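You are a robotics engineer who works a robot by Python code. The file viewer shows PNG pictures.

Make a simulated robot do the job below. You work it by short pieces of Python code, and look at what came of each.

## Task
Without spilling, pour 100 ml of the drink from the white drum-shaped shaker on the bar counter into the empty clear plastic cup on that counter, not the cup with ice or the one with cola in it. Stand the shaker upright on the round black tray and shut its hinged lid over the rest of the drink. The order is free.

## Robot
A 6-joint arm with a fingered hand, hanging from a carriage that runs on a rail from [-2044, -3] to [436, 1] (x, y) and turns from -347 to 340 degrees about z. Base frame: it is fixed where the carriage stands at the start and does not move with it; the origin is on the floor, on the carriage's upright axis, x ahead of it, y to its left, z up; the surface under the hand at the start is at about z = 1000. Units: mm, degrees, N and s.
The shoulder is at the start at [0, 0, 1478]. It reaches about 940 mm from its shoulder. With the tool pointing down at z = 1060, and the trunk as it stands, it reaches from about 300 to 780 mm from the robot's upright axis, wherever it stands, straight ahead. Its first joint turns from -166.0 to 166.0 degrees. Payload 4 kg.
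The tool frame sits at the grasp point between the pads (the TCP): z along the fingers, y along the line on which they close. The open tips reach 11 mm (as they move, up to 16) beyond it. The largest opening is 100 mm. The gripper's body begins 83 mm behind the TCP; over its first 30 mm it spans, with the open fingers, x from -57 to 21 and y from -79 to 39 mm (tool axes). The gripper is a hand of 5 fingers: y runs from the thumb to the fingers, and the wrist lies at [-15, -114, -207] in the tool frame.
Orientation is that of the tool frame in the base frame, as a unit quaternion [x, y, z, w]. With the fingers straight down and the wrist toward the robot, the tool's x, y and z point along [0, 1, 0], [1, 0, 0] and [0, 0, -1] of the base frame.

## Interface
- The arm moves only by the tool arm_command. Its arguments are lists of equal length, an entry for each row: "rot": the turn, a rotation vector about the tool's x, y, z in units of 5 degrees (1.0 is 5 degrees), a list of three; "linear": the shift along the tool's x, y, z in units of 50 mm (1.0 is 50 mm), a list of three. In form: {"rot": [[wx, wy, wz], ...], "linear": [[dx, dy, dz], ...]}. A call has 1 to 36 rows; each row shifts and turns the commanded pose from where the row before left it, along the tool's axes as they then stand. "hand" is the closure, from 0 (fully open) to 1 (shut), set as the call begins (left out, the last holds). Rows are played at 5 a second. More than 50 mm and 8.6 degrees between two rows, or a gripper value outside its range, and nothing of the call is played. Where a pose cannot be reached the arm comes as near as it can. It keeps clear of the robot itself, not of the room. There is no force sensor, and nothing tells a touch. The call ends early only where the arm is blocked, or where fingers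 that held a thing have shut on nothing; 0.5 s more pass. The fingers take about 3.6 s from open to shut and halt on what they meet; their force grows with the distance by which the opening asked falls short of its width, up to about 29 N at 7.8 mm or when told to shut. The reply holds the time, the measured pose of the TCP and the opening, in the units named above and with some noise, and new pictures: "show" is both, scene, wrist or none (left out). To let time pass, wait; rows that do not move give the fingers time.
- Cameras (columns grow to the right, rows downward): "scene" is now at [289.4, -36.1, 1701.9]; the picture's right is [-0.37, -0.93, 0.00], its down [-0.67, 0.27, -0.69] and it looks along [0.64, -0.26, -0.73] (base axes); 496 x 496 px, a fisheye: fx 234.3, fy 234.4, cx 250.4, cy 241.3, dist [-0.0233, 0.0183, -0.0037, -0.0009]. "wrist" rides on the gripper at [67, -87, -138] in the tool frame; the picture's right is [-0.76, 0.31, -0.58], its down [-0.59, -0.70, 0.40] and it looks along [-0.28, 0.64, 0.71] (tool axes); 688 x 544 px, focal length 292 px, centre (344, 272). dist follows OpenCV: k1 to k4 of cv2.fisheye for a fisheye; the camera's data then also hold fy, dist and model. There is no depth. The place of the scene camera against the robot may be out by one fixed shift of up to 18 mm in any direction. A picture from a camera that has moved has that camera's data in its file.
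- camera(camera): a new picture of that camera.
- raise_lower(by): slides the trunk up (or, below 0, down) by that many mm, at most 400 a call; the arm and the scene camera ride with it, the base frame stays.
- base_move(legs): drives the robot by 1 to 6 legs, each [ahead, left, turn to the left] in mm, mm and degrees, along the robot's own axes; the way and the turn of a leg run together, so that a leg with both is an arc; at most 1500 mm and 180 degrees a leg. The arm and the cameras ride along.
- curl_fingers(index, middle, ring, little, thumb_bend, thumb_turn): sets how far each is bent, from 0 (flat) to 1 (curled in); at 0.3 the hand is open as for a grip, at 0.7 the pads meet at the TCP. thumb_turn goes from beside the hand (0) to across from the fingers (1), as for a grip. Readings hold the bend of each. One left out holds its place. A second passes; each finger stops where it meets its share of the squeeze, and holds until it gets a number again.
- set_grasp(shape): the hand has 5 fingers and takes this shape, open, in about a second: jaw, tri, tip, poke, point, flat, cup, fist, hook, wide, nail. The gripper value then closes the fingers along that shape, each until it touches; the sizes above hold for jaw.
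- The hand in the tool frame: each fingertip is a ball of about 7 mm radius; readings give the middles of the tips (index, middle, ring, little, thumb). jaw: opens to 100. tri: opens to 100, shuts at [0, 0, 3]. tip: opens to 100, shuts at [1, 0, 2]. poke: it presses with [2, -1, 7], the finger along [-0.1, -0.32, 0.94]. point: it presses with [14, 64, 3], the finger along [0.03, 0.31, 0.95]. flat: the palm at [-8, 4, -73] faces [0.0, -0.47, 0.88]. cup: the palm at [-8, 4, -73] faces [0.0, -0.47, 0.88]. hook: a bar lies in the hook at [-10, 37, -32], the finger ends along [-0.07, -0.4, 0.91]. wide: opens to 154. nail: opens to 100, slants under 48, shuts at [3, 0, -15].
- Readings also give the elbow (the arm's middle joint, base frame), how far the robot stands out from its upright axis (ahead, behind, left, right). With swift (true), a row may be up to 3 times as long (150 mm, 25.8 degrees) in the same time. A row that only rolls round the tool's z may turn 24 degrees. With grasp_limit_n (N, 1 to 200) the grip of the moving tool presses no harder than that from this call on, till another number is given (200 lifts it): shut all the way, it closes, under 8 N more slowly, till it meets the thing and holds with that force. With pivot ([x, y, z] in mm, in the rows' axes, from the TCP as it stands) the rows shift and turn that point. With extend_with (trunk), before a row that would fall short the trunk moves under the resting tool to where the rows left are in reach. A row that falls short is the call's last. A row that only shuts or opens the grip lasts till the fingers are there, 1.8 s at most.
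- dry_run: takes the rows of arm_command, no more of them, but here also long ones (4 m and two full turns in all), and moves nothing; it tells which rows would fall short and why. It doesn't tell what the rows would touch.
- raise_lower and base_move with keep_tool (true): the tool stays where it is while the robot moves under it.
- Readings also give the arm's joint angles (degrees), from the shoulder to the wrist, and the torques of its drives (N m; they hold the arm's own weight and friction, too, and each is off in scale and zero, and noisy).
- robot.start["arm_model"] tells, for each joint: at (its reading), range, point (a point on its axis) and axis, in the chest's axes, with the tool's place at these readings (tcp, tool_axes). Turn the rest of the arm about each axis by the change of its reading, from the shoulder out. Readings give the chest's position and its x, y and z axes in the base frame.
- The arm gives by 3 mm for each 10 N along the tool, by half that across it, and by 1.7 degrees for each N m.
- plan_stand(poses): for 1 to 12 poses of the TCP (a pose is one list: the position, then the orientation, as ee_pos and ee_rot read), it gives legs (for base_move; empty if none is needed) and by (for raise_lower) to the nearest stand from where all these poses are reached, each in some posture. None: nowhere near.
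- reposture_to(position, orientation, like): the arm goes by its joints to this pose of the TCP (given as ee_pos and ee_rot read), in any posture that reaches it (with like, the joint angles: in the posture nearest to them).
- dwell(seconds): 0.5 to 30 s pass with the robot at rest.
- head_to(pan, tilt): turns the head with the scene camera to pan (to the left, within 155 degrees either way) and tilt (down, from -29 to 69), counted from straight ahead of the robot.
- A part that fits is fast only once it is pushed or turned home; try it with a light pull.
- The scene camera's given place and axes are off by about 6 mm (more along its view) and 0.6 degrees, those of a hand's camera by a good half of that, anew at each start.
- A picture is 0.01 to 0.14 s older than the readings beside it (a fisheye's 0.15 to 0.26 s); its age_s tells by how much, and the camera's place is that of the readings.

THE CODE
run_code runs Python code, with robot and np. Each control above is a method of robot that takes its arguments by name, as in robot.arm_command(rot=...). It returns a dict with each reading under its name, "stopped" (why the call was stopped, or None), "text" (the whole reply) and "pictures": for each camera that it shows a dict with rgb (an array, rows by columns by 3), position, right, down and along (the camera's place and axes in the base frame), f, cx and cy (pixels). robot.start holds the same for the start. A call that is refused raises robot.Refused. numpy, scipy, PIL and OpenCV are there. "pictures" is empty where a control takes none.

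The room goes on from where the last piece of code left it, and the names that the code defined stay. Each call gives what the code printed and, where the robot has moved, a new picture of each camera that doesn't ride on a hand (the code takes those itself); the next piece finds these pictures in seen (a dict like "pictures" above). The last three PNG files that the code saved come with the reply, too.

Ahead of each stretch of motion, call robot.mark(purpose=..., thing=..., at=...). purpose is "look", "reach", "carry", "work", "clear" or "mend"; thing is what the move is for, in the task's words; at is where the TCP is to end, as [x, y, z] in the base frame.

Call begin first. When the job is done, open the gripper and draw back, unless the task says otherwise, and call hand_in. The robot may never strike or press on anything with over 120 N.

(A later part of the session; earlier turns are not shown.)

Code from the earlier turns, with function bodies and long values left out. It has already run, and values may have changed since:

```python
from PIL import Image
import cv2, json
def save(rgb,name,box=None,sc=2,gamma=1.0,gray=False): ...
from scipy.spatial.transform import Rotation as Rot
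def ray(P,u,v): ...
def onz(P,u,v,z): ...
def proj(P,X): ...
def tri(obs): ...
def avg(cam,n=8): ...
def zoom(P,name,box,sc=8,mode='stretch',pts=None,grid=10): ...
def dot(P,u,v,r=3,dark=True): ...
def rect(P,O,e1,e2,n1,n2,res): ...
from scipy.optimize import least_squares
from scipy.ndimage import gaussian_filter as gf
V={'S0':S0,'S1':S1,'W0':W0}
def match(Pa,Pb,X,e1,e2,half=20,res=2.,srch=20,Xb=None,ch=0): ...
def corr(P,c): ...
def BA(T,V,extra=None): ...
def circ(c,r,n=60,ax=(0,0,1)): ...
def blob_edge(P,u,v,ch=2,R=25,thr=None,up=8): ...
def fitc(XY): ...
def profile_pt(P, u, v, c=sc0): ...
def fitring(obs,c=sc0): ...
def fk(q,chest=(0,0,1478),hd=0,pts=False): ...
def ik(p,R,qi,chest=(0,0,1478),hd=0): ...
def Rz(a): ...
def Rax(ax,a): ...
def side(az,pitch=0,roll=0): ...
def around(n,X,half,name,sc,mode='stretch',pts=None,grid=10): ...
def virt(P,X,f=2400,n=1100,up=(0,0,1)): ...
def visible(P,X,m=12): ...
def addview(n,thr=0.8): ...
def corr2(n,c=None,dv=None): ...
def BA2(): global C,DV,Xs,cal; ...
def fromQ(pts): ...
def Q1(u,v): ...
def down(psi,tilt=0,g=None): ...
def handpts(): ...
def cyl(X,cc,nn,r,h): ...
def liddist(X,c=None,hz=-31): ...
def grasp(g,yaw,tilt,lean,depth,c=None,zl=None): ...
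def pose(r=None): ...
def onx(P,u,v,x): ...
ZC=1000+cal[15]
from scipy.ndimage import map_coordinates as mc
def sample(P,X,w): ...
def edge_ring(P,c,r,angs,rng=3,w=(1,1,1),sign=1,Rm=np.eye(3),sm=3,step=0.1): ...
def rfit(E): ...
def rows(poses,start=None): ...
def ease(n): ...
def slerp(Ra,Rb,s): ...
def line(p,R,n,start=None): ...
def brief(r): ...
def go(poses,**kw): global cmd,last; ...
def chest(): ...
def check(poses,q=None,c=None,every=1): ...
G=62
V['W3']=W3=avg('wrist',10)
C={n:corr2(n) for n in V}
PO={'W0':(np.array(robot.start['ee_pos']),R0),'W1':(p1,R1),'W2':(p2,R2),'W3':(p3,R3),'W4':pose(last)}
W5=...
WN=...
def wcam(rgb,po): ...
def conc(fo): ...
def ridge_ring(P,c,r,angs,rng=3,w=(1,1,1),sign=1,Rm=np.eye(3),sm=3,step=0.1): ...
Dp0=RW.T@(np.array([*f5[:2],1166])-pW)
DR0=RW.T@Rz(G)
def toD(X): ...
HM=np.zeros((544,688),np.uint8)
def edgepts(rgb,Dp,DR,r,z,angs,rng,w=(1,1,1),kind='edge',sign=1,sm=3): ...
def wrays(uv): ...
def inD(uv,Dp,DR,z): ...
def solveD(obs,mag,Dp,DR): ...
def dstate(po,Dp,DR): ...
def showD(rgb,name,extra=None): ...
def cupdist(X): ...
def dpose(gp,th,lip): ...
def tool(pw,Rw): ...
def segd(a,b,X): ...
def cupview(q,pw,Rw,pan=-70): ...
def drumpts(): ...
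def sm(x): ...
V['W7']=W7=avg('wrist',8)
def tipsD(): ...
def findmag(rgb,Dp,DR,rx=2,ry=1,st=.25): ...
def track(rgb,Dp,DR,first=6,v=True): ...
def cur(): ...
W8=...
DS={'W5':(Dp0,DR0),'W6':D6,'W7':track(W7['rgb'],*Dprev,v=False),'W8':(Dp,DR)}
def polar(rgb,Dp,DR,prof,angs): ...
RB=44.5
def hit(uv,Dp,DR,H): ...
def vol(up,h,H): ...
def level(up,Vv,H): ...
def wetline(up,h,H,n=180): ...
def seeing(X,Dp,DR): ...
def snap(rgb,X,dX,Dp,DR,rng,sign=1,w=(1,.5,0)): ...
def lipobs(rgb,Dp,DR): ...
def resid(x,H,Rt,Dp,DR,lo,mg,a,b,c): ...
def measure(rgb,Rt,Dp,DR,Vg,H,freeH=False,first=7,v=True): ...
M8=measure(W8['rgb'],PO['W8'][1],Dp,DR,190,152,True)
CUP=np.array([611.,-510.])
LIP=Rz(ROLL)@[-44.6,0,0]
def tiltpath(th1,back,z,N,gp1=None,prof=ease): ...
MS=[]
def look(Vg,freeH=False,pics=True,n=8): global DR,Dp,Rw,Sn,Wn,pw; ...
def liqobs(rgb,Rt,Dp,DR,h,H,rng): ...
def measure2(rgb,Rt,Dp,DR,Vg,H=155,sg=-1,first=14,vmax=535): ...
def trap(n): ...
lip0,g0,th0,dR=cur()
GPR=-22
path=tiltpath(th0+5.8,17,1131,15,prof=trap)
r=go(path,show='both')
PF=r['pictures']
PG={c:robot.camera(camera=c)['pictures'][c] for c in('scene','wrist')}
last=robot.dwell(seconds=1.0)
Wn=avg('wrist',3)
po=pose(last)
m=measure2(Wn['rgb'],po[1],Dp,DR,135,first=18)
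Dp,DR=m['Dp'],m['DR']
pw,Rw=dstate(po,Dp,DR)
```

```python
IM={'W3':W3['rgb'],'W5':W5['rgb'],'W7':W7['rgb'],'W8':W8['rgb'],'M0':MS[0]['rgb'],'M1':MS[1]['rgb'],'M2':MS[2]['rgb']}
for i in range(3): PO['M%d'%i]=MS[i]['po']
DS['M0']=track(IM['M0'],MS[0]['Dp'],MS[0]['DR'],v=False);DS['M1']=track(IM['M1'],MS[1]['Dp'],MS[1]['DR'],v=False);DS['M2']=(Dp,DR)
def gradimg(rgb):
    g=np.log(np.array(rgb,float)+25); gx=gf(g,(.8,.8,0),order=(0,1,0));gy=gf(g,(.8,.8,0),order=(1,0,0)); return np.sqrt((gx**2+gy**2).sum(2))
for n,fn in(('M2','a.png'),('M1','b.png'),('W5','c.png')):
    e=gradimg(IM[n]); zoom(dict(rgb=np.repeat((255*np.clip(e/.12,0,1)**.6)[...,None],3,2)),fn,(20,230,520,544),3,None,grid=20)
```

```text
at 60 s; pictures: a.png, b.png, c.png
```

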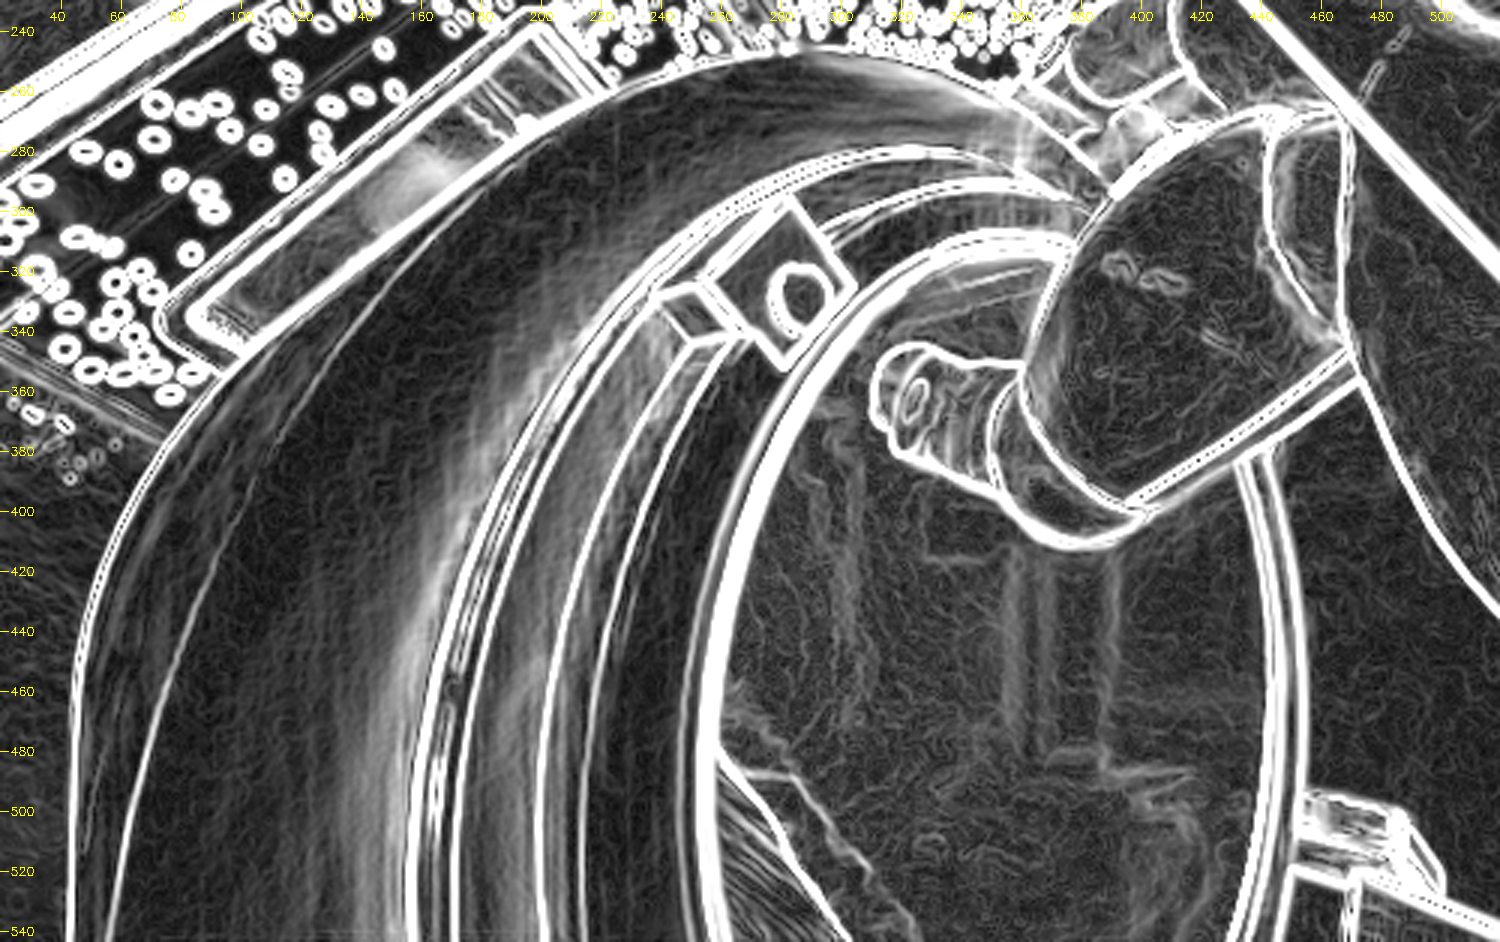

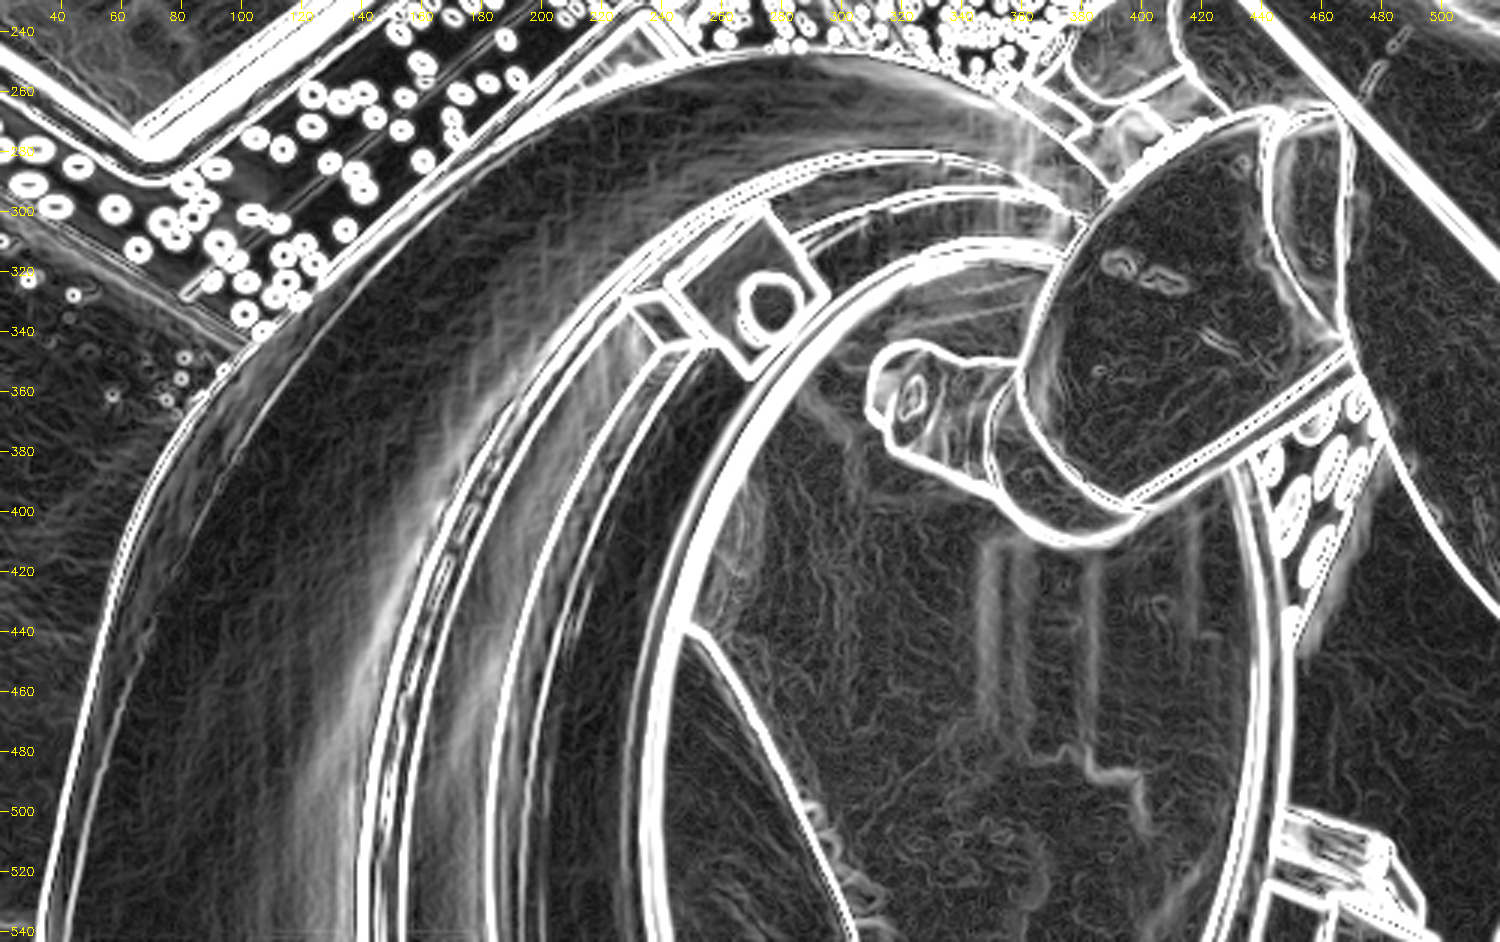

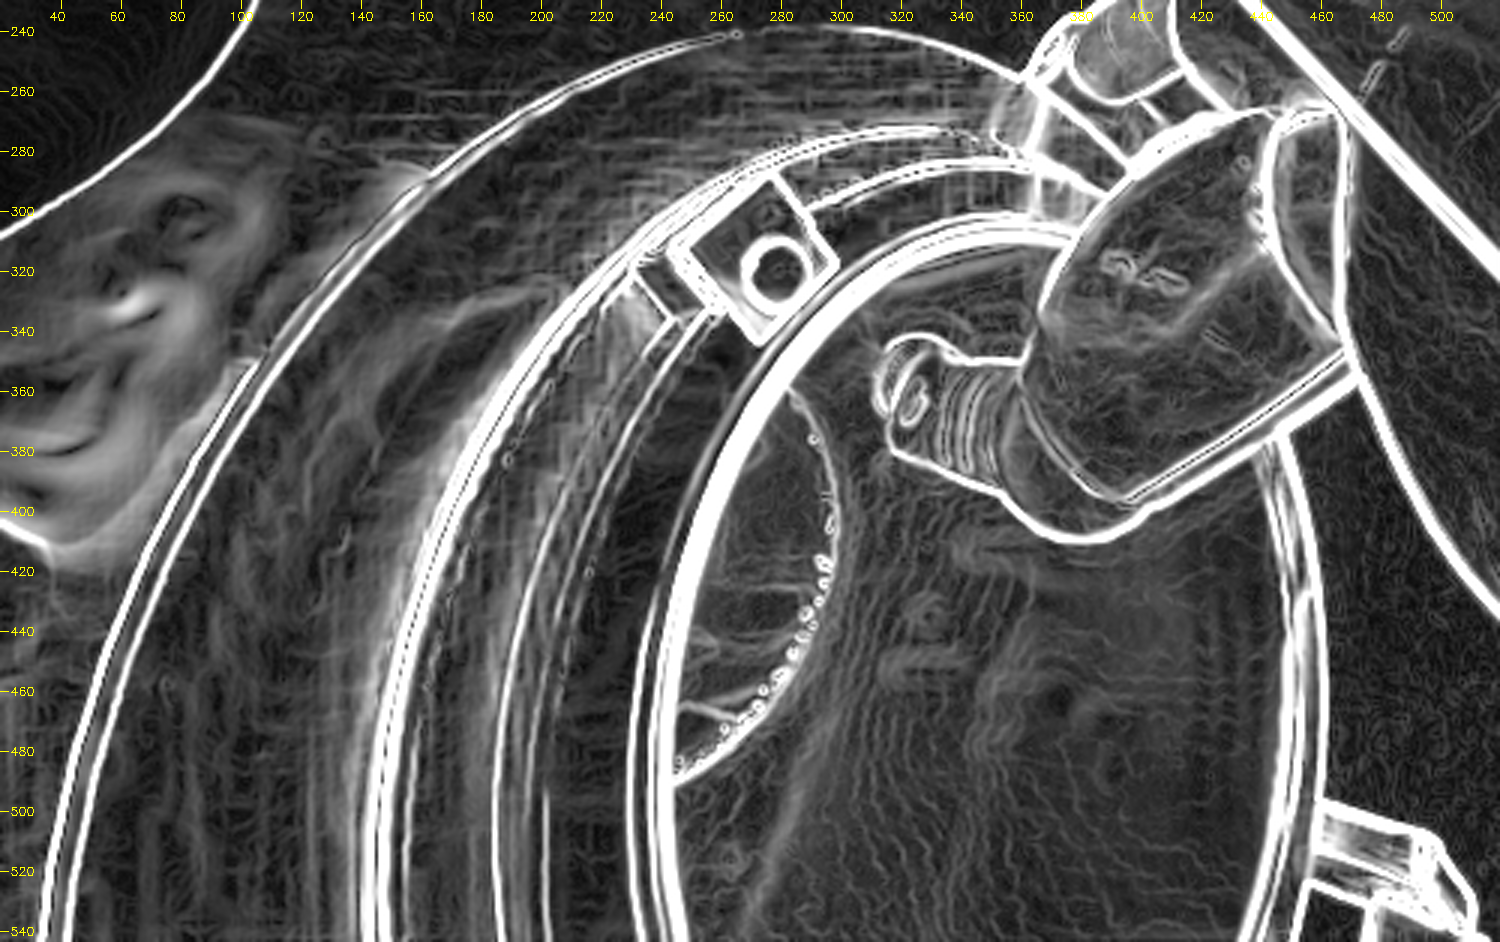

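```python
def z2(p): return np.array(p,float).reshape(-1,2)/3+[19.5,229.5]
seed={'A':{'W5':[(68,930),(115,740),(210,490),(320,300)],'M1':[(68,930),(110,750),(195,520),(290,370)],'M2':[(110,930),(155,730),(250,490),(370,305)]},
'B':{'W5':[(407,900),(412,770)],'M1':[(402,900),(415,690),(490,490),(590,335)],'M2':[(455,900),(470,690),(545,470),(620,345)]},
'C':{'W5':[(497,900),(503,700),(570,470)],'M1':[(490,900),(503,690),(565,500),(640,375)],'M2':[(542,900),(548,700),(600,510),(670,375)]},
'D':{'W5':[(635,900),(635,680),(685,470)],'M1':[(624,900),(638,680),(690,490)],'M2':[(688,900),(690,680),(745,470)]},
'E':{'W5':[(1243,930),(1280,720),(1272,480)],'M1':[(1205,930),(1250,700),(1235,490)],'M2':[(1229,935),(1268,700),(1243,490)]},
'F':{'W5':[(1325,700),(1305,520)],'M1':[(1288,720),(1284,780)],'M2':[(1303,700),(1280,500)]},
'G':{'W5':[(880,30),(1000,68)],'M1':[(700,62),(1050,128)],'M2':[(640,80),(1050,130)]},
'H':{'M1':[(130,530),(200,405)],'M2':[(80,680),(110,555),(170,445),(230,370)]}}
PTS={'W5':z2([(838,264),(759,346),(676,320)]),'M1':z2([(829,295),(750,378),(663,348)]),'M2':z2([(856,287),(784,370),(692,345)])}
RP0={'A':(79.7,-22.5),'B':(61,-9.5),'C':(54,-7),'D':(47,.5),'E':(44.6,-.1),'F':(53.5,0),'G':(80,-24),'H':(80,-155),'L':(44.74,0)}
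AN={'A':range(92,150,3),'B':range(98,165,3),'C':range(100,165,3),'D':range(104,165,3),'E':range(245,335,3),'F':range(286,335,3),'G':range(14,58,2),'H':range(92,124,2),'L':range(30,76,2)}
def ringres(uv,Dp,DR,r,z):
    X=inD(uv,Dp,DR,z); a=np.arctan2(X[:,1],X[:,0]); out=[]
    f=lambda a:proj(WN,Dp+np.c_[r*np.cos(a),r*np.sin(a),0*a+z]@DR.T)
    p=f(a);t=f(a+.001)-p;t/=np.linalg.norm(t,axis=1)[:,None]; d=uv-p; return d[:,0]*t[:,1]-d[:,1]*t[:,0]
GI={}
def ringsnap(n,Dp,DR,r,z,angs,rng):
    if n not in GI:
        g=np.array(IM[n],float); GI[n]=(gf(g,(.7,.7,0),order=(0,1,0)),gf(g,(.7,.7,0),order=(1,0,0)))
    gx,gy=GI[n]; a=np.radians(list(angs)); f=lambda a:proj(WN,Dp+np.c_[r*np.cos(a),r*np.sin(a),0*a+z]@DR.T)
    p=f(a);t=f(a+.001)-p;t/=np.linalg.norm(t,axis=1)[:,None]; ok=(p.min(1)>5)&(p[:,1]<538)&(p[:,0]<680); ok[ok]=HM[p[ok,1].astype(int),p[ok,0].astype(int)]==0
    p=p[ok];t=t[ok];nn=np.c_[-t[:,1],t[:,0]]; ss=np.arange(-rng,rng+.01,.1)
    if not len(p): return p
    L=p[:,None]+ss[None,:,None]*nn[:,None]; s=0
    for k in(-2,-1,0,1,2):
        M_=np.float32(L+k*t[:,None]); s=s+cv2.remap(np.float32(gx),M_[...,0],M_[...,1],cv2.INTER_LANCZOS4)*nn[:,0,None,None]+cv2.remap(np.float32(gy),M_[...,0],M_[...,1],cv2.INTER_LANCZOS4)*nn[:,1,None,None]
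    e=np.linalg.norm(s,axis=2)/5; i=e.argmax(1); ok=(i>0)&(i<len(ss)-1)&(e.max(1)>1.0); return L[np.arange(len(i)),i][ok]
def joint(names,OB,RP,CP,free=True):
    ks=list(RP)
    def un(x):
        ps={n:(DS[n][0]+x[6*i:6*i+3],DS[n][1]@Rot.from_rotvec(np.radians(x[6*i+3:6*i+6])).as_matrix()) for i,n in enumerate(names)}; o=6*len(names)
        if not free: return ps,RP,CP
        return ps,dict(zip(ks,x[o:o+2*len(ks)].reshape(-1,2))),x[o+2*len(ks):].reshape(-1,3)
    def f(x):
        ps,rp,cp=un(x); r=[]
        for n in names:
            for k,uv in OB[n].items():
                if len(uv): r.append(ringres(uv,*ps[n],*rp[k])/.25)
            if n in PTS: r.append((proj(WN,ps[n][0]+cp@ps[n][1].T)-PTS[n]).ravel()/.3)
            else: r.append([Rot.from_matrix(DS[n][1].T@ps[n][1]).as_rotvec()[2]*500])
            if n in('W2','W3','W5'): r.append(np.degrees(Rot.from_matrix(Rz(G).T@PO[n][1]@ps[n][1]).as_rotvec())/.1)
        if free: r+=[(rp['L']-[44.6,0])/.01,np.ravel([rp[k]-RP0[k] for k in ks])/3,[(rp['H'][0]-rp['G'][0])/.5]]
        return np.concatenate(r)
    x0=np.r_[np.zeros(6*len(names)),np.ravel([RP[k] for k in ks]),CP.ravel()] if free else np.zeros(6*len(names))
    s=least_squares(f,x0,loss='soft_l1',max_nfev=25); ps,rp,cp=un(s.x); DS.update(ps); print('med',np.median(np.abs(s.fun)).round(2),'inl',np.mean(np.abs(s.fun)<2).round(2)); return rp,cp
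CP=np.vstack([inD(PTS['W5'][i],Dp0,DR0,z) for i,z in enumerate((1,1,-7))]); RP={k:np.array(v,float) for k,v in RP0.items()}
nm=['W5','M1','M2']
OB={n:{k:z2(seed[k][n]) for k in seed if n in seed[k]} for n in nm}
for n in nm: OB[n]['L']=ringsnap(n,*DS[n],44.74,0,AN['L'],2.5)
RP,CP=joint(nm,OB,RP,CP); print(RP)
def getob(n,rng): return {k:ringsnap(n,*DS[n],*RP[k],AN[k] if not(k=='H' and n=='M1') else range(99,117,2),rng) for k in RP if k!='H' or n in('M1','M2','M3','M4','M5')}
for rng in(1.8,1.2):
    RP,CP=joint(nm,{n:getob(n,rng) for n in nm},RP,CP)
for n in('W3','W7','W8','M0'):
    for rng in(2.5,1.5): joint([n],{n:getob(n,rng)},RP,CP,False)
nm=list(IM); RP,CP=joint(nm,{n:getob(n,1.2) for n in nm},RP,CP); print(RP)
def wet(n,Vg,H=155,sg=-1,first=10,vmax=535,v=True):
    Dp,DR=DS[n];rgb=IM[n]; up=(PO[n][1]@DR).T@[0,0,1]; h=level(up,Vg,H)
    for rng in(first,3):
        wall=wetline(up,h,H,720)[0]; tw=np.cross(np.c_[wall[:,:2]/RB,0*wall[:,0]],up)
        a=snap(rgb,wall,np.stack([tw,np.tile([0,0,1.],(len(wall),1))],1),Dp,DR,rng,sg,(0,1,0) if sg<0 else (1,.5,0)); a=a[a[:,1]<vmax]
        X=hit(a,Dp,DR,400); hs=X@up; h=np.median(hs)
    ok=np.abs(hs-h)<1.5; sl=np.polyfit(X[ok,2],hs[ok],1)[0]; Vv=vol(up,h,H); head=h+RB*np.hypot(up[0],up[1])
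    print(n,'V %.1f tilt %.2f head %.2f Vlip %.1f sd %.2f slope %.2f'%(Vv,np.degrees(np.arccos(up[2])),head,vol(up,h-head,H),np.std(hs[ok]),np.degrees(sl)),'rot',np.degrees(Rot.from_matrix(DR0.T@DR).as_rotvec()),Dp); return a
for n in('W3','W5','W7','W8'): wet(n,208,sg=1,first=5)
wet('M0',200,first=5,vmax=500);wet('M1',190);wet('M2',115)
print('corner',hit(np.array([(278.5,381.5)]),*DS['W8'],400),hit(np.array([(267.8,417)]),*DS['M0'],400),hit(np.array([(254.5,441.3)]),*DS['M1'],400))
```

```text
med 0.54 inl 0.81
{'A': array([ 78.06, -19.27]), 'B': array([ 59.3 , -12.85]), 'C': array([ 53.79, -10.6 ]), 'D': array([47.72,  1.59]), 'E': array([46.57, -2.03]), 'F': array([53.45, -0.17]), 'G': array([ 78.52, -20.74]), 'H': array([  79.07, -154.66]), 'L': array([44.6,  0. ])}
med 0.67 inl 0.79
med 0.63 inl 0.83
med 0.94 inl 0.65
med 1.02 inl 0.62
med 1.09 inl 0.72
med 0.83 inl 0.77
med 2.99 inl 0.38
med 1.03 inl 0.68
med 3.17 inl 0.35
med 0.46 inl 0.87
med 0.66 inl 0.84
{'A': array([ 77.49, -17.02]), 'B': array([59.35, -9.17]), 'C': array([53.6 , -9.11]), 'D': array([46.5 ,  0.07]), 'E': array([44.73, -1.22]), 'F': array([52.39, -0.7 ]), 'G': array([ 78.29, -21.07]), 'H': array([  79.01, -155.91]), 'L': array([44.6, -0. ])}
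W3 V 210.0 tilt 0.60 head -120.78 Vlip 961.5 sd 0.69 slope 47.76 rot [0.6  0.02 0.11] [  2.26 -58.12 -29.38]
W5 V 207.1 tilt 0.57 head -121.27 Vlip 961.7 sd 0.51 slope 42.50 rot [ 0.06 -0.56  0.  ] [ -0.45 -62.54 -52.38]
W7 V 186.6 tilt 19.79 head -102.56 Vlip 864.8 sd 0.78 slope 2.79 rot [  2.02 -11.21   0.94] [  0.07 -70.74 -35.62]
W8 V 183.2 tilt 51.51 head -44.84 Vlip 616.2 sd 0.74 slope 0.64 rot [  1.1  -10.79   0.15] [ -1.25 -69.43 -37.75]
M0 V 188.4 tilt 65.58 head -16.50 Vlip 370.4 sd 0.37 slope -0.83 rot [ 1.86 -3.73  0.16] [ -2.32 -66.18 -43.88]
M1 V 195.2 tilt 75.18 head 1.09 Vlip 183.1 sd 0.40 slope -0.75 rot [2.07 0.55 1.35] [ -1.45 -62.97 -47.72]
M2 V 147.7 tilt 78.18 head 1.50 Vlip 132.2 sd 0.34 slope -0.49 rot [2.19 3.23 2.69] [ -3.4  -60.74 -49.79]
corner [[  27.12  -35.28 -178.87]] [[  14.56  -42.05 -160.16]] [[   2.66  -44.42 -155.62]]
at 60 s; pictures: none, as the robot has not moved
```

```python
def showfit(n,fn):
    Dp,DR=DS[n]; X=np.vstack([np.c_[RP[k][0]*np.cos(np.radians(list(AN[k]))),RP[k][0]*np.sin(np.radians(list(AN[k]))),np.full(len(AN[k]),RP[k][1])] for k in RP]+[CP])
    e=gradimg(IM[n]); zoom(dict(rgb=np.repeat((255*np.clip(e/.2,0,1)**.6)[...,None],3,2)),fn,(20,230,520,544),3,None,grid=20,pts=proj(WN,Dp+X@DR.T))
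showfit('M2','a.png');showfit('W8','b.png')
for n in('W5','M0','M1','M2'): print(n,{k:(len(uv),np.mean(ringres(uv,*DS[n],*RP[k])).round(2).item(),np.std(ringres(uv,*DS[n],*RP[k])).round(2).item()) for k,uv in getob(n,1.5).items() if len(uv)})
ims=[]
for n in('S3','S_1','S7','S8'):
    P=dict(C['S6'],rgb=V[n]['rgb']) if n!='S3' else C['S3']; e=np.r_[CUP-P['position'][:2],0];e/=np.linalg.norm(e); e1=np.cross(e,[0,0,1])
    im=np.clip(rect(P,np.r_[CUP,ZC]+e*110-e1*60,e1,-e,360,510,1/3),0,255); im=np.ascontiguousarray((255*(im/255)**.7).astype(np.uint8))
    for y in range(-50,111,10):
        cv2.putText(im,str(y),(2,(110-y)*3+4),0,.35,(255,255,0))
        for x in(-40,-30,0,30,40): cv2.circle(im,((x+60)*3,(110-y)*3),1,(255,255,0),-1)
    ims.append(im)
Image.fromarray(np.hstack(ims)).save('c.png'); print(P['position'],np.linalg.norm(CUP-P['position'][:2]))
```

```text
W5 {'A': (14, -0.35, 0.62), 'B': (13, -0.09, 0.82), 'C': (13, -0.03, 0.65), 'D': (12, 0.18, 0.74), 'E': (23, -0.1, 0.21), 'F': (15, 0.03, 0.08), 'G': (13, -0.01, 0.09), 'L': (19, 0.28, 0.14)}
M0 {'B': (5, -0.06, 0.27), 'C': (12, 0.21, 0.72), 'D': (8, 1.11, 0.18), 'E': (23, -0.05, 0.15), 'F': (1, 0.5, 0.0), 'G': (13, 0.22, 0.42), 'L': (12, -0.54, 0.67)}
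M1 {'A': (15, 0.21, 0.3), 'B': (14, -0.01, 0.25), 'C': (15, 0.01, 0.17), 'D': (14, -0.04, 0.23), 'E': (12, -0.04, 0.09), 'F': (14, 0.02, 0.29), 'G': (8, 0.26, 0.95), 'H': (9, -0.37, 0.74), 'L': (20, -0.18, 0.09)}
M2 {'A': (14, 0.04, 0.42), 'B': (14, 0.04, 0.23), 'C': (14, 0.06, 0.16), 'D': (14, 0.02, 0.23), 'E': (22, 0.06, 0.1), 'F': (14, 0.01, 0.11), 'G': (7, -0.06, 1.04), 'H': (16, 0.05, 0.7), 'L': (19, -0.15, 0.1)}
[ 484.81  -44.55 1759.67] 482.2516259252865
at 60 s; pictures: a.png, b.png, c.png
```

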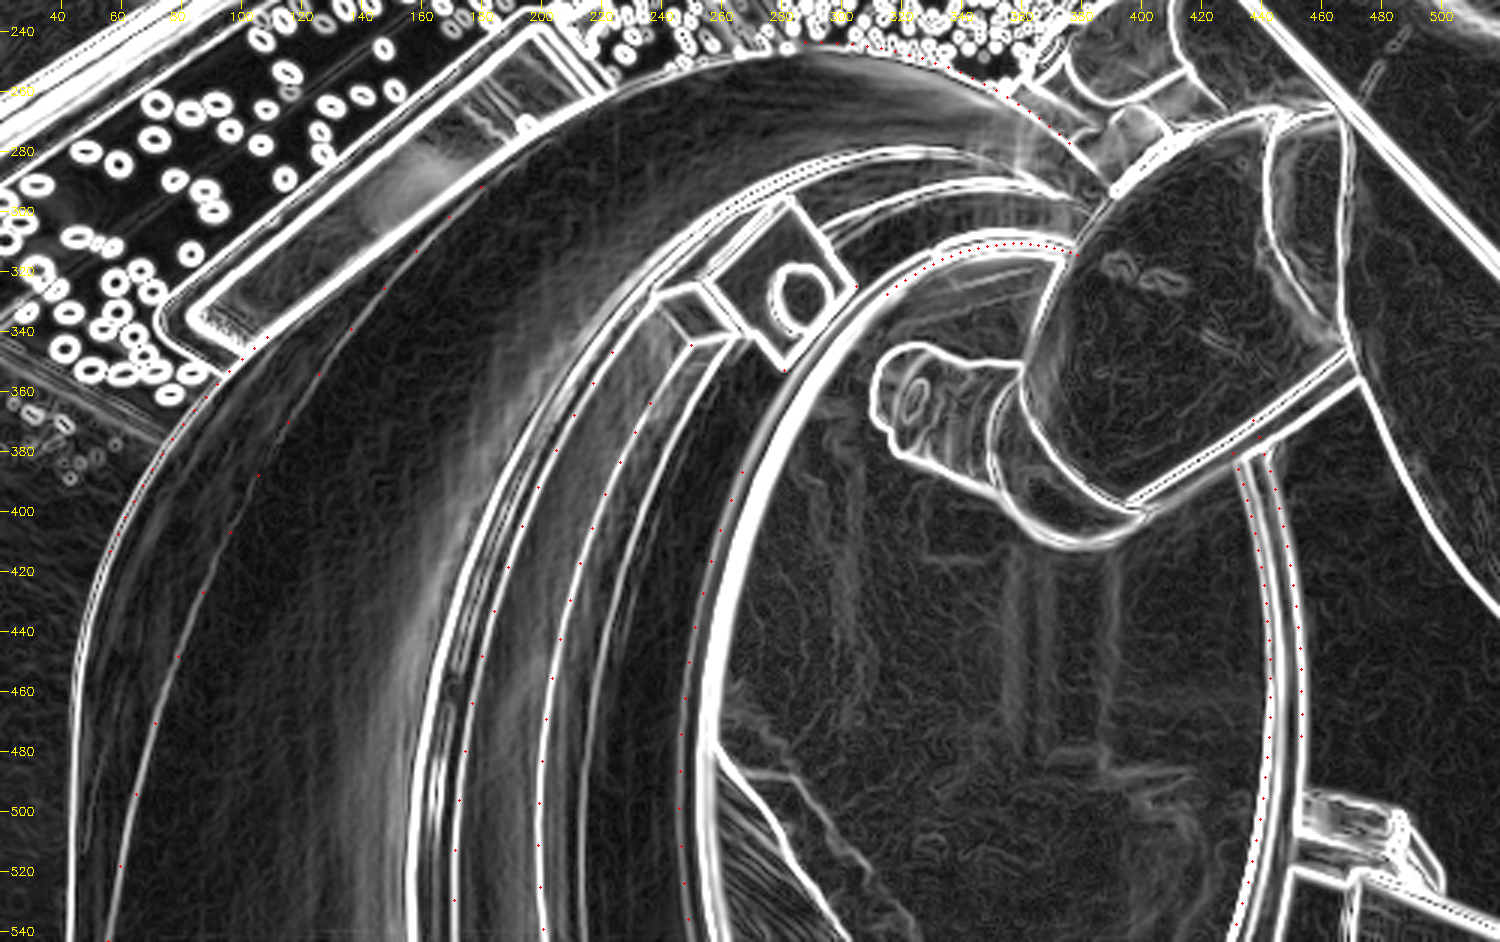

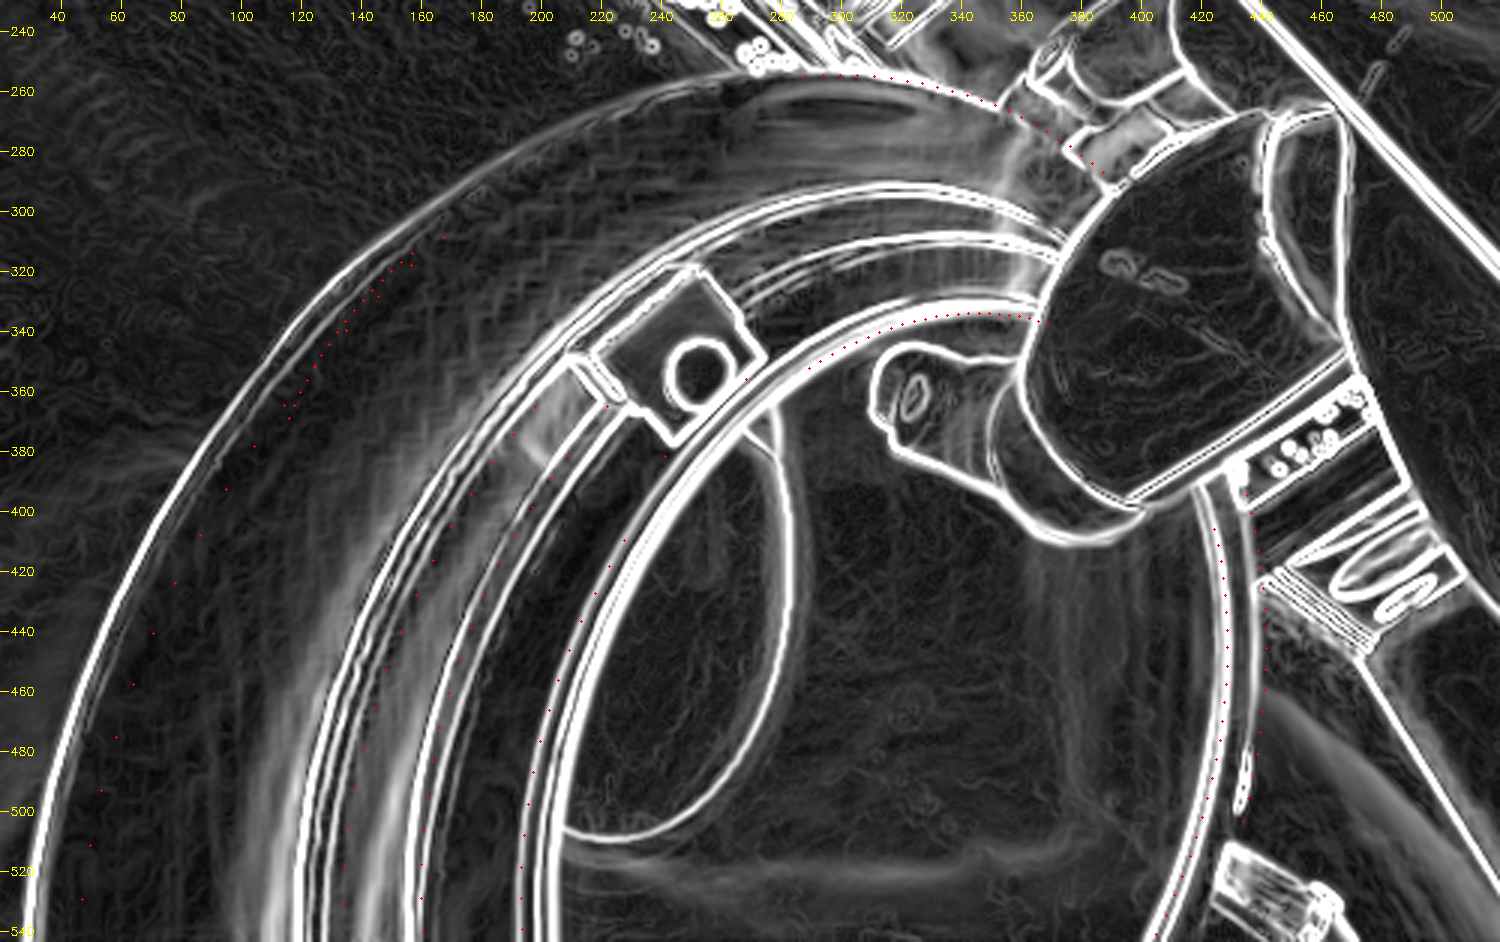

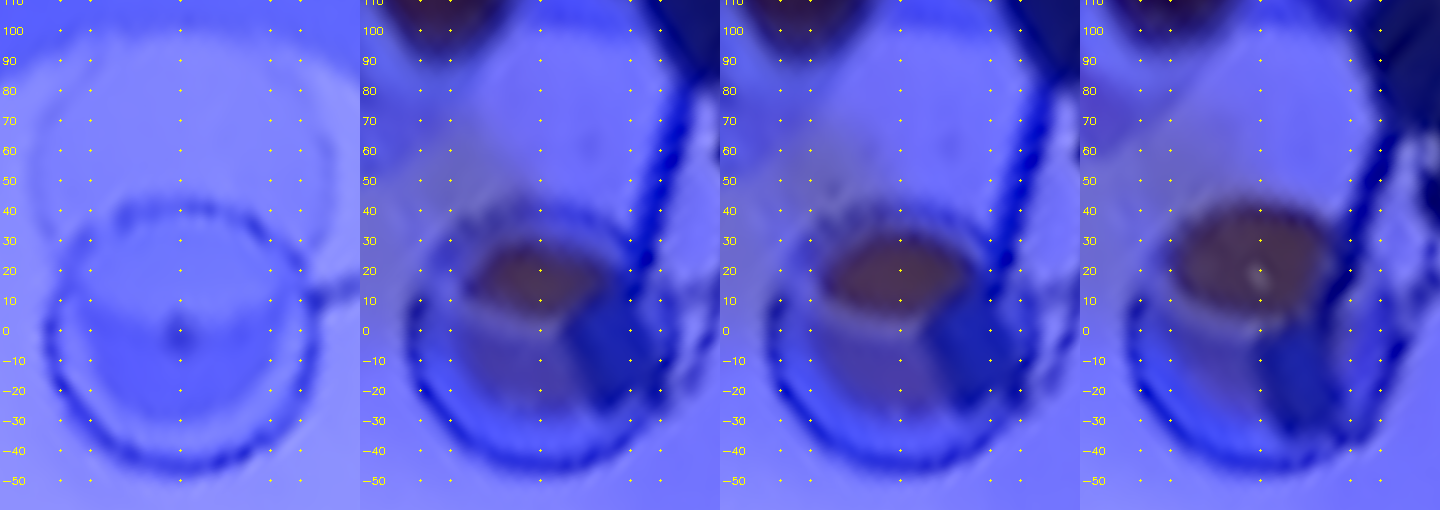

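```python
PTS['W8']=z2([(766,356),(674,446),(607,402)])
s8={'A':[(44,930),(92,715)],'B':[(322,900),(343,730),(420,555)],'C':[(410,900),(435,710),(500,545)],'D':[(521,900),(545,720)],'E':[(1155,935),(1226,700),(1205,500)],'F':[(1245,780),(1256,660)],'G':[(850,72),(1000,108)]}
DS['W8']=track(W8['rgb'],M8['Dp'],M8['DR'],v=False)
ob={k:z2(v) for k,v in s8.items()}; ob['L']=ringsnap('W8',*DS['W8'],44.74,0,AN['L'],2.5)
OB['W8']=ob; nm=['W5','W8','M1','M2']
for n in nm: OB[n].pop('B',None) if n=='W5' else None
RP,CP=joint(nm,OB,RP,CP); print(RP)
for n in nm: print(n,{k:ringres(uv,*DS[n],*RP[k]).round(1).tolist()[:5] for k,uv in OB[n].items()},(proj(WN,DS[n][0]+CP@DS[n][1].T)-PTS[n]).round(1).tolist())
wet('W5',208,sg=1,first=5);wet('W8',208,sg=1,first=5);wet('M1',190);wet('M2',145)
print('corner',hit(np.array([(278.5,381.5)]),*DS['W8'],400),hit(np.array([(254.5,441.3)]),*DS['M1'],400))
```

```text
med 0.72 inl 0.77
{'A': array([ 78.03, -19.47]), 'B': array([ 59.79, -11.09]), 'C': array([ 53.43, -11.56]), 'D': array([45.88, -2.53]), 'E': array([47.19, -2.36]), 'F': array([46.79,  3.64]), 'G': array([ 78.46, -20.96]), 'H': array([  78.95, -153.97]), 'L': array([44.6,  0. ])}
W5 {'A': [-1.2, 1.9, 0.4, -3.8], 'C': [0.1, -0.0, -1.3], 'D': [0.3, -0.1, -4.1], 'E': [0.0, 1.5, -3.5], 'F': [-0.2, 0.3], 'G': [-0.9, -0.6], 'L': [0.1, -0.0, 0.0, 0.1, -0.1]} [[0.6, 0.4], [-0.1, 0.0], [-0.2, -0.3]]
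W8 {'A': [0.0, -0.2], 'B': [0.1, -2.2, 0.1], 'C': [0.0, 0.2, -0.3], 'D': [0.2, -0.0], 'E': [0.1, -1.8, 0.1], 'F': [0.1, 0.1], 'G': [0.3, -0.1], 'L': [0.0, 0.2, 0.1, 0.1]} [[0.1, 2.2], [0.2, 0.2], [-0.1, -0.3]]
M1 {'A': [0.3, 1.4, -0.8, 0.1], 'B': [1.6, -2.6, -1.2, -0.5], 'C': [-0.0, -0.2, 0.1, 0.4], 'D': [-1.4, 0.7, -1.6], 'E': [0.2, 0.1, -1.5], 'F': [-0.3, -0.5], 'G': [1.5, 0.1], 'H': [-0.8, -0.1], 'L': []} [[-0.2, -0.4], [-0.1, -0.1], [0.3, 0.2]]
M2 {'A': [-1.5, -0.1, 0.0, 0.4], 'B': [0.6, -0.4, 1.4, 2.3], 'C': [-0.8, -0.1, 1.1, 1.4], 'D': [-0.7, 1.4, 1.7], 'E': [0.1, -0.3, 0.1], 'F': [0.7, 0.1], 'G': [-0.1, 0.6], 'H': [0.1, -0.0, 0.4, -0.1], 'L': [-0.2, -0.3, -0.2, 0.0, 0.0]} [[-0.4, -0.9], [0.0, -0.1], [0.1, 0.3]]
W5 V 208.8 tilt 0.79 head -120.81 Vlip 960.6 sd 0.97 slope 45.59 rot [ 0.14 -0.78  0.  ] [ -0.88 -61.84 -50.94]
W8 V 199.2 tilt 49.98 head -45.92 Vlip 634.7 sd 0.58 slope 1.83 rot [ 2.72 -9.1  -0.53] [ -0.72 -69.85 -38.45]
M1 V 193.8 tilt 75.40 head 1.31 Vlip 179.2 sd 0.44 slope -0.80 rot [2.55 0.39 1.27] [ -1.89 -62.68 -46.6 ]
M2 V 143.7 tilt 78.01 head 0.86 Vlip 134.9 sd 0.34 slope -0.51 rot [2.53 3.42 2.99] [ -3.93 -59.91 -48.7 ]
corner [[  30.36  -32.54 -160.5 ]] [[   1.76  -44.47 -152.9 ]]
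at 60 s; pictures: none, as the robot has not moved
```

```python
nm=['W5','W8','M1','M2']
for rng in(2.5,1.8,1.2): RP,CP=joint(nm,{n:getob(n,rng) for n in nm},RP,CP)
print(RP); wet('W5',208,sg=1,first=5);wet('W8',208,sg=1,first=5);wet('M1',190);wet('M2',145)
Dp,DR=DS['M2']; tipsD()
GPR=-23; gd=Rz(GPR)@[1,0,0]
lip0,g0,th0,dR=cur()
path=tiltpath(th0+3.5,15,1131,9,prof=trap)
r=go(path)
last=robot.dwell(seconds=2.0); print(last['time_s'])
Wn=avg('wrist',2); V['S9']=avg('scene',3)
def newview(n,rgb,prev):
    IM[n]=rgb; PO[n]=pose(last); DS[n]=DS[prev]; GI.pop(n,None)
    g0=np.float32(np.log(IM[prev]+25).sum(2)); g1=np.float32(np.log(rgb+25).sum(2)); out=[]
    def mt(u,v,hw,sr,du=0,dv=0):
        a=cv2.getRectSubPix(g0,(2*hw+1,)*2,(float(u),float(v))); b=cv2.getRectSubPix(g1,(2*(hw+sr)+1,)*2,(float(u+du),float(v+dv)))
        c=cv2.resize(cv2.matchTemplate(b,a,cv2.TM_CCOEFF_NORMED),None,fx=10,fy=10,interpolation=cv2.INTER_CUBIC); j,i=np.unravel_index(c.argmax(),c.shape); return np.array([du+(i+.5)/10-.5-sr,dv+(j+.5)/10-.5-sr])
    d=mt(*PTS[prev].mean(0),24,30); PTS[n]=np.array([p+mt(*p,7,4,*d) for p in PTS[prev]]); print('shift',PTS[n]-PTS[prev])
    # start: turn about the grip
    piv=np.array([-5,-10,2.]); p0,R0_=DS[prev]
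    def un(x): R=Rot.from_rotvec(np.radians(x[:3])).as_matrix(); return piv+R@(p0-piv)+x[3:],R@R0_
    e=gf(np.clip(gradimg(rgb),0,.08),1.0); best=None
    X=np.vstack([np.c_[RP[k][0]*np.cos(np.radians(list(AN[k]))),RP[k][0]*np.sin(np.radians(list(AN[k]))),np.full(len(AN[k]),RP[k][1])] for k in RP])
    for ax in np.arange(-8,8.1,.25):
        s=least_squares(lambda x:np.r_[(proj(WN,un(x)[0]+CP@un(x)[1].T)-PTS[n]).ravel()/.5,(x[0]-ax)*10,x[1:3]/1.,x[3:]/1.],np.zeros(6)); p,R=un(s.x)
        sc=mc(e,proj(WN,p+X@R.T).T[::-1],order=1).mean()
        if best is None or sc>best[0]: best=(sc,p,R)
    DS[n]=best[1:]
    for rng in(3,2.2,1.6,1.2): joint([n],{n:getob(n,rng)},RP,CP,False)
newview('M3',Wn['rgb'],'M2'); a=wet('M3',115,first=16); Dp,DR=DS['M3']; tipsD(); pw,Rw=dstate(PO['M3'],Dp,DR); print('lip',Rz(GPR).T@(pw+Rw@LIP-[*CUP,0])); showfit('M3','a.png')
def cuppics(ns,fn):
    ims=[]
    for n in ns:
        P=dict(C['S6'],rgb=V[n]['rgb']); e=np.r_[CUP-P['position'][:2],0];e/=np.linalg.norm(e); e1=np.cross(e,[0,0,1])
        im=np.clip(rect(P,np.r_[CUP,ZC]+e*110-e1*60,e1,-e,480,680,1/4),0,255); im=np.ascontiguousarray((255*(im/255)**.7).astype(np.uint8))
        for y in range(-50,111,10):
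            cv2.putText(im,str(y),(2,(110-y)*4+4),0,.35,(255,255,0))
            for x in(-40,-30,0,30,40): cv2.circle(im,((x+60)*4,(110-y)*4),1,(255,255,0),-1)
        ims.append(im)
    Image.fromarray(np.hstack(ims)).save(fn)
cuppics(('S7','S8','S9'),'c.png'); around('S9',[640,-510,1100],50,'b.png',10,'gamma')
```

```text
med 0.84 inl 0.78
med 0.65 inl 0.84
med 0.4 inl 0.92
{'A': array([ 76.83, -19.59]), 'B': array([ 58.67, -10.25]), 'C': array([ 52.88, -10.13]), 'D': array([45.91, -0.51]), 'E': array([47.29, -3.01]), 'F': array([47.82,  1.73]), 'G': array([ 77.24, -21.2 ]), 'H': array([  78.71, -156.22]), 'L': array([44.6,  0. ])}
W5 V 211.4 tilt 0.32 head -120.77 Vlip 962.9 sd 0.66 slope 49.88 rot [ 0.01 -0.32  0.  ] [  0.34 -62.01 -53.24]
W8 V 194.8 tilt 49.02 head -48.37 Vlip 645.6 sd 0.47 slope 0.25 rot [ 2.24 -8.21  0.67] [  0.37 -69.89 -40.94]
M1 V 196.6 tilt 75.44 head 1.63 Vlip 178.5 sd 0.43 slope -0.81 rot [2.21 0.32 0.38] [ -1.07 -63.41 -48.29]
M2 V 149.9 tilt 78.33 head 1.94 Vlip 129.9 sd 0.35 slope -0.55 rot [2.19 3.12 1.2 ] [ -3.1  -61.1  -50.26]
tips r,az,z [[81.4, 10.2, -57.7], [84.4, -1.8, -54.2], [85.1, -12.3, -48.1], [94.4, -19.1, -35.0], [37.8, 0.7, -53.6]]
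from [ 621.66 -514.47 1134.03] 78.68 min clear cup,counter [14 30] ik 0.0 [ 64.  36.   0.  34. -44.  44. -23.]
{'stopped': None, 'time_s': 66.0, 'ee_pos': [684.9, -543.9, 1223.7], 'opening': 27.8, 'bend': [0.58, 0.58, 0.62, 0.59, 0.58, 1.0], 'joint angles': [63.8, 36.6, 0.0, 32.5, -44.9, 43.5, -23.1], 'joint torques': [0.48, 26.88, 0.37, 12.78, -1.17, 3.47, 0.08], 'elbow': [312.9, -225.5, 1288.3], 'chest position': [203.9, 0.3, 1566.5]}
err [-0.16 -1.71 -3.52] [0.62 0.53 0.34]
["joints allow a turn about the tool's z of: [160.0, 0.0]"]
68.1
shift [[ 0.  -2.3]
 [ 0.  -2.6]
 [-0.2 -2.6]]
med 0.5 inl 0.95
med 0.43 inl 0.95
med 0.43 inl 0.93
med 0.41 inl 0.93
M3 V 105.9 tilt 81.76 head 2.99 Vlip 78.3 sd 0.33 slope -0.68 rot [2.3  3.48 0.92] [ -2.53 -60.88 -50.71]
tips r,az,z [[82.2, 10.8, -57.6], [82.7, -1.2, -53.6], [85.1, -12.4, -46.9], [94.7, -19.2, -34.7], [38.0, 2.7, -55.1]]
mouth [ 629.97 -519.49 1172.4 ] tilt 81.76 toward az 157.4; low side in drum 186.2 lowest 1035.6
lip [  14.77   -0.83 1128.26]
at 69 s; pictures: scene, a.png, c.png, b.png
```

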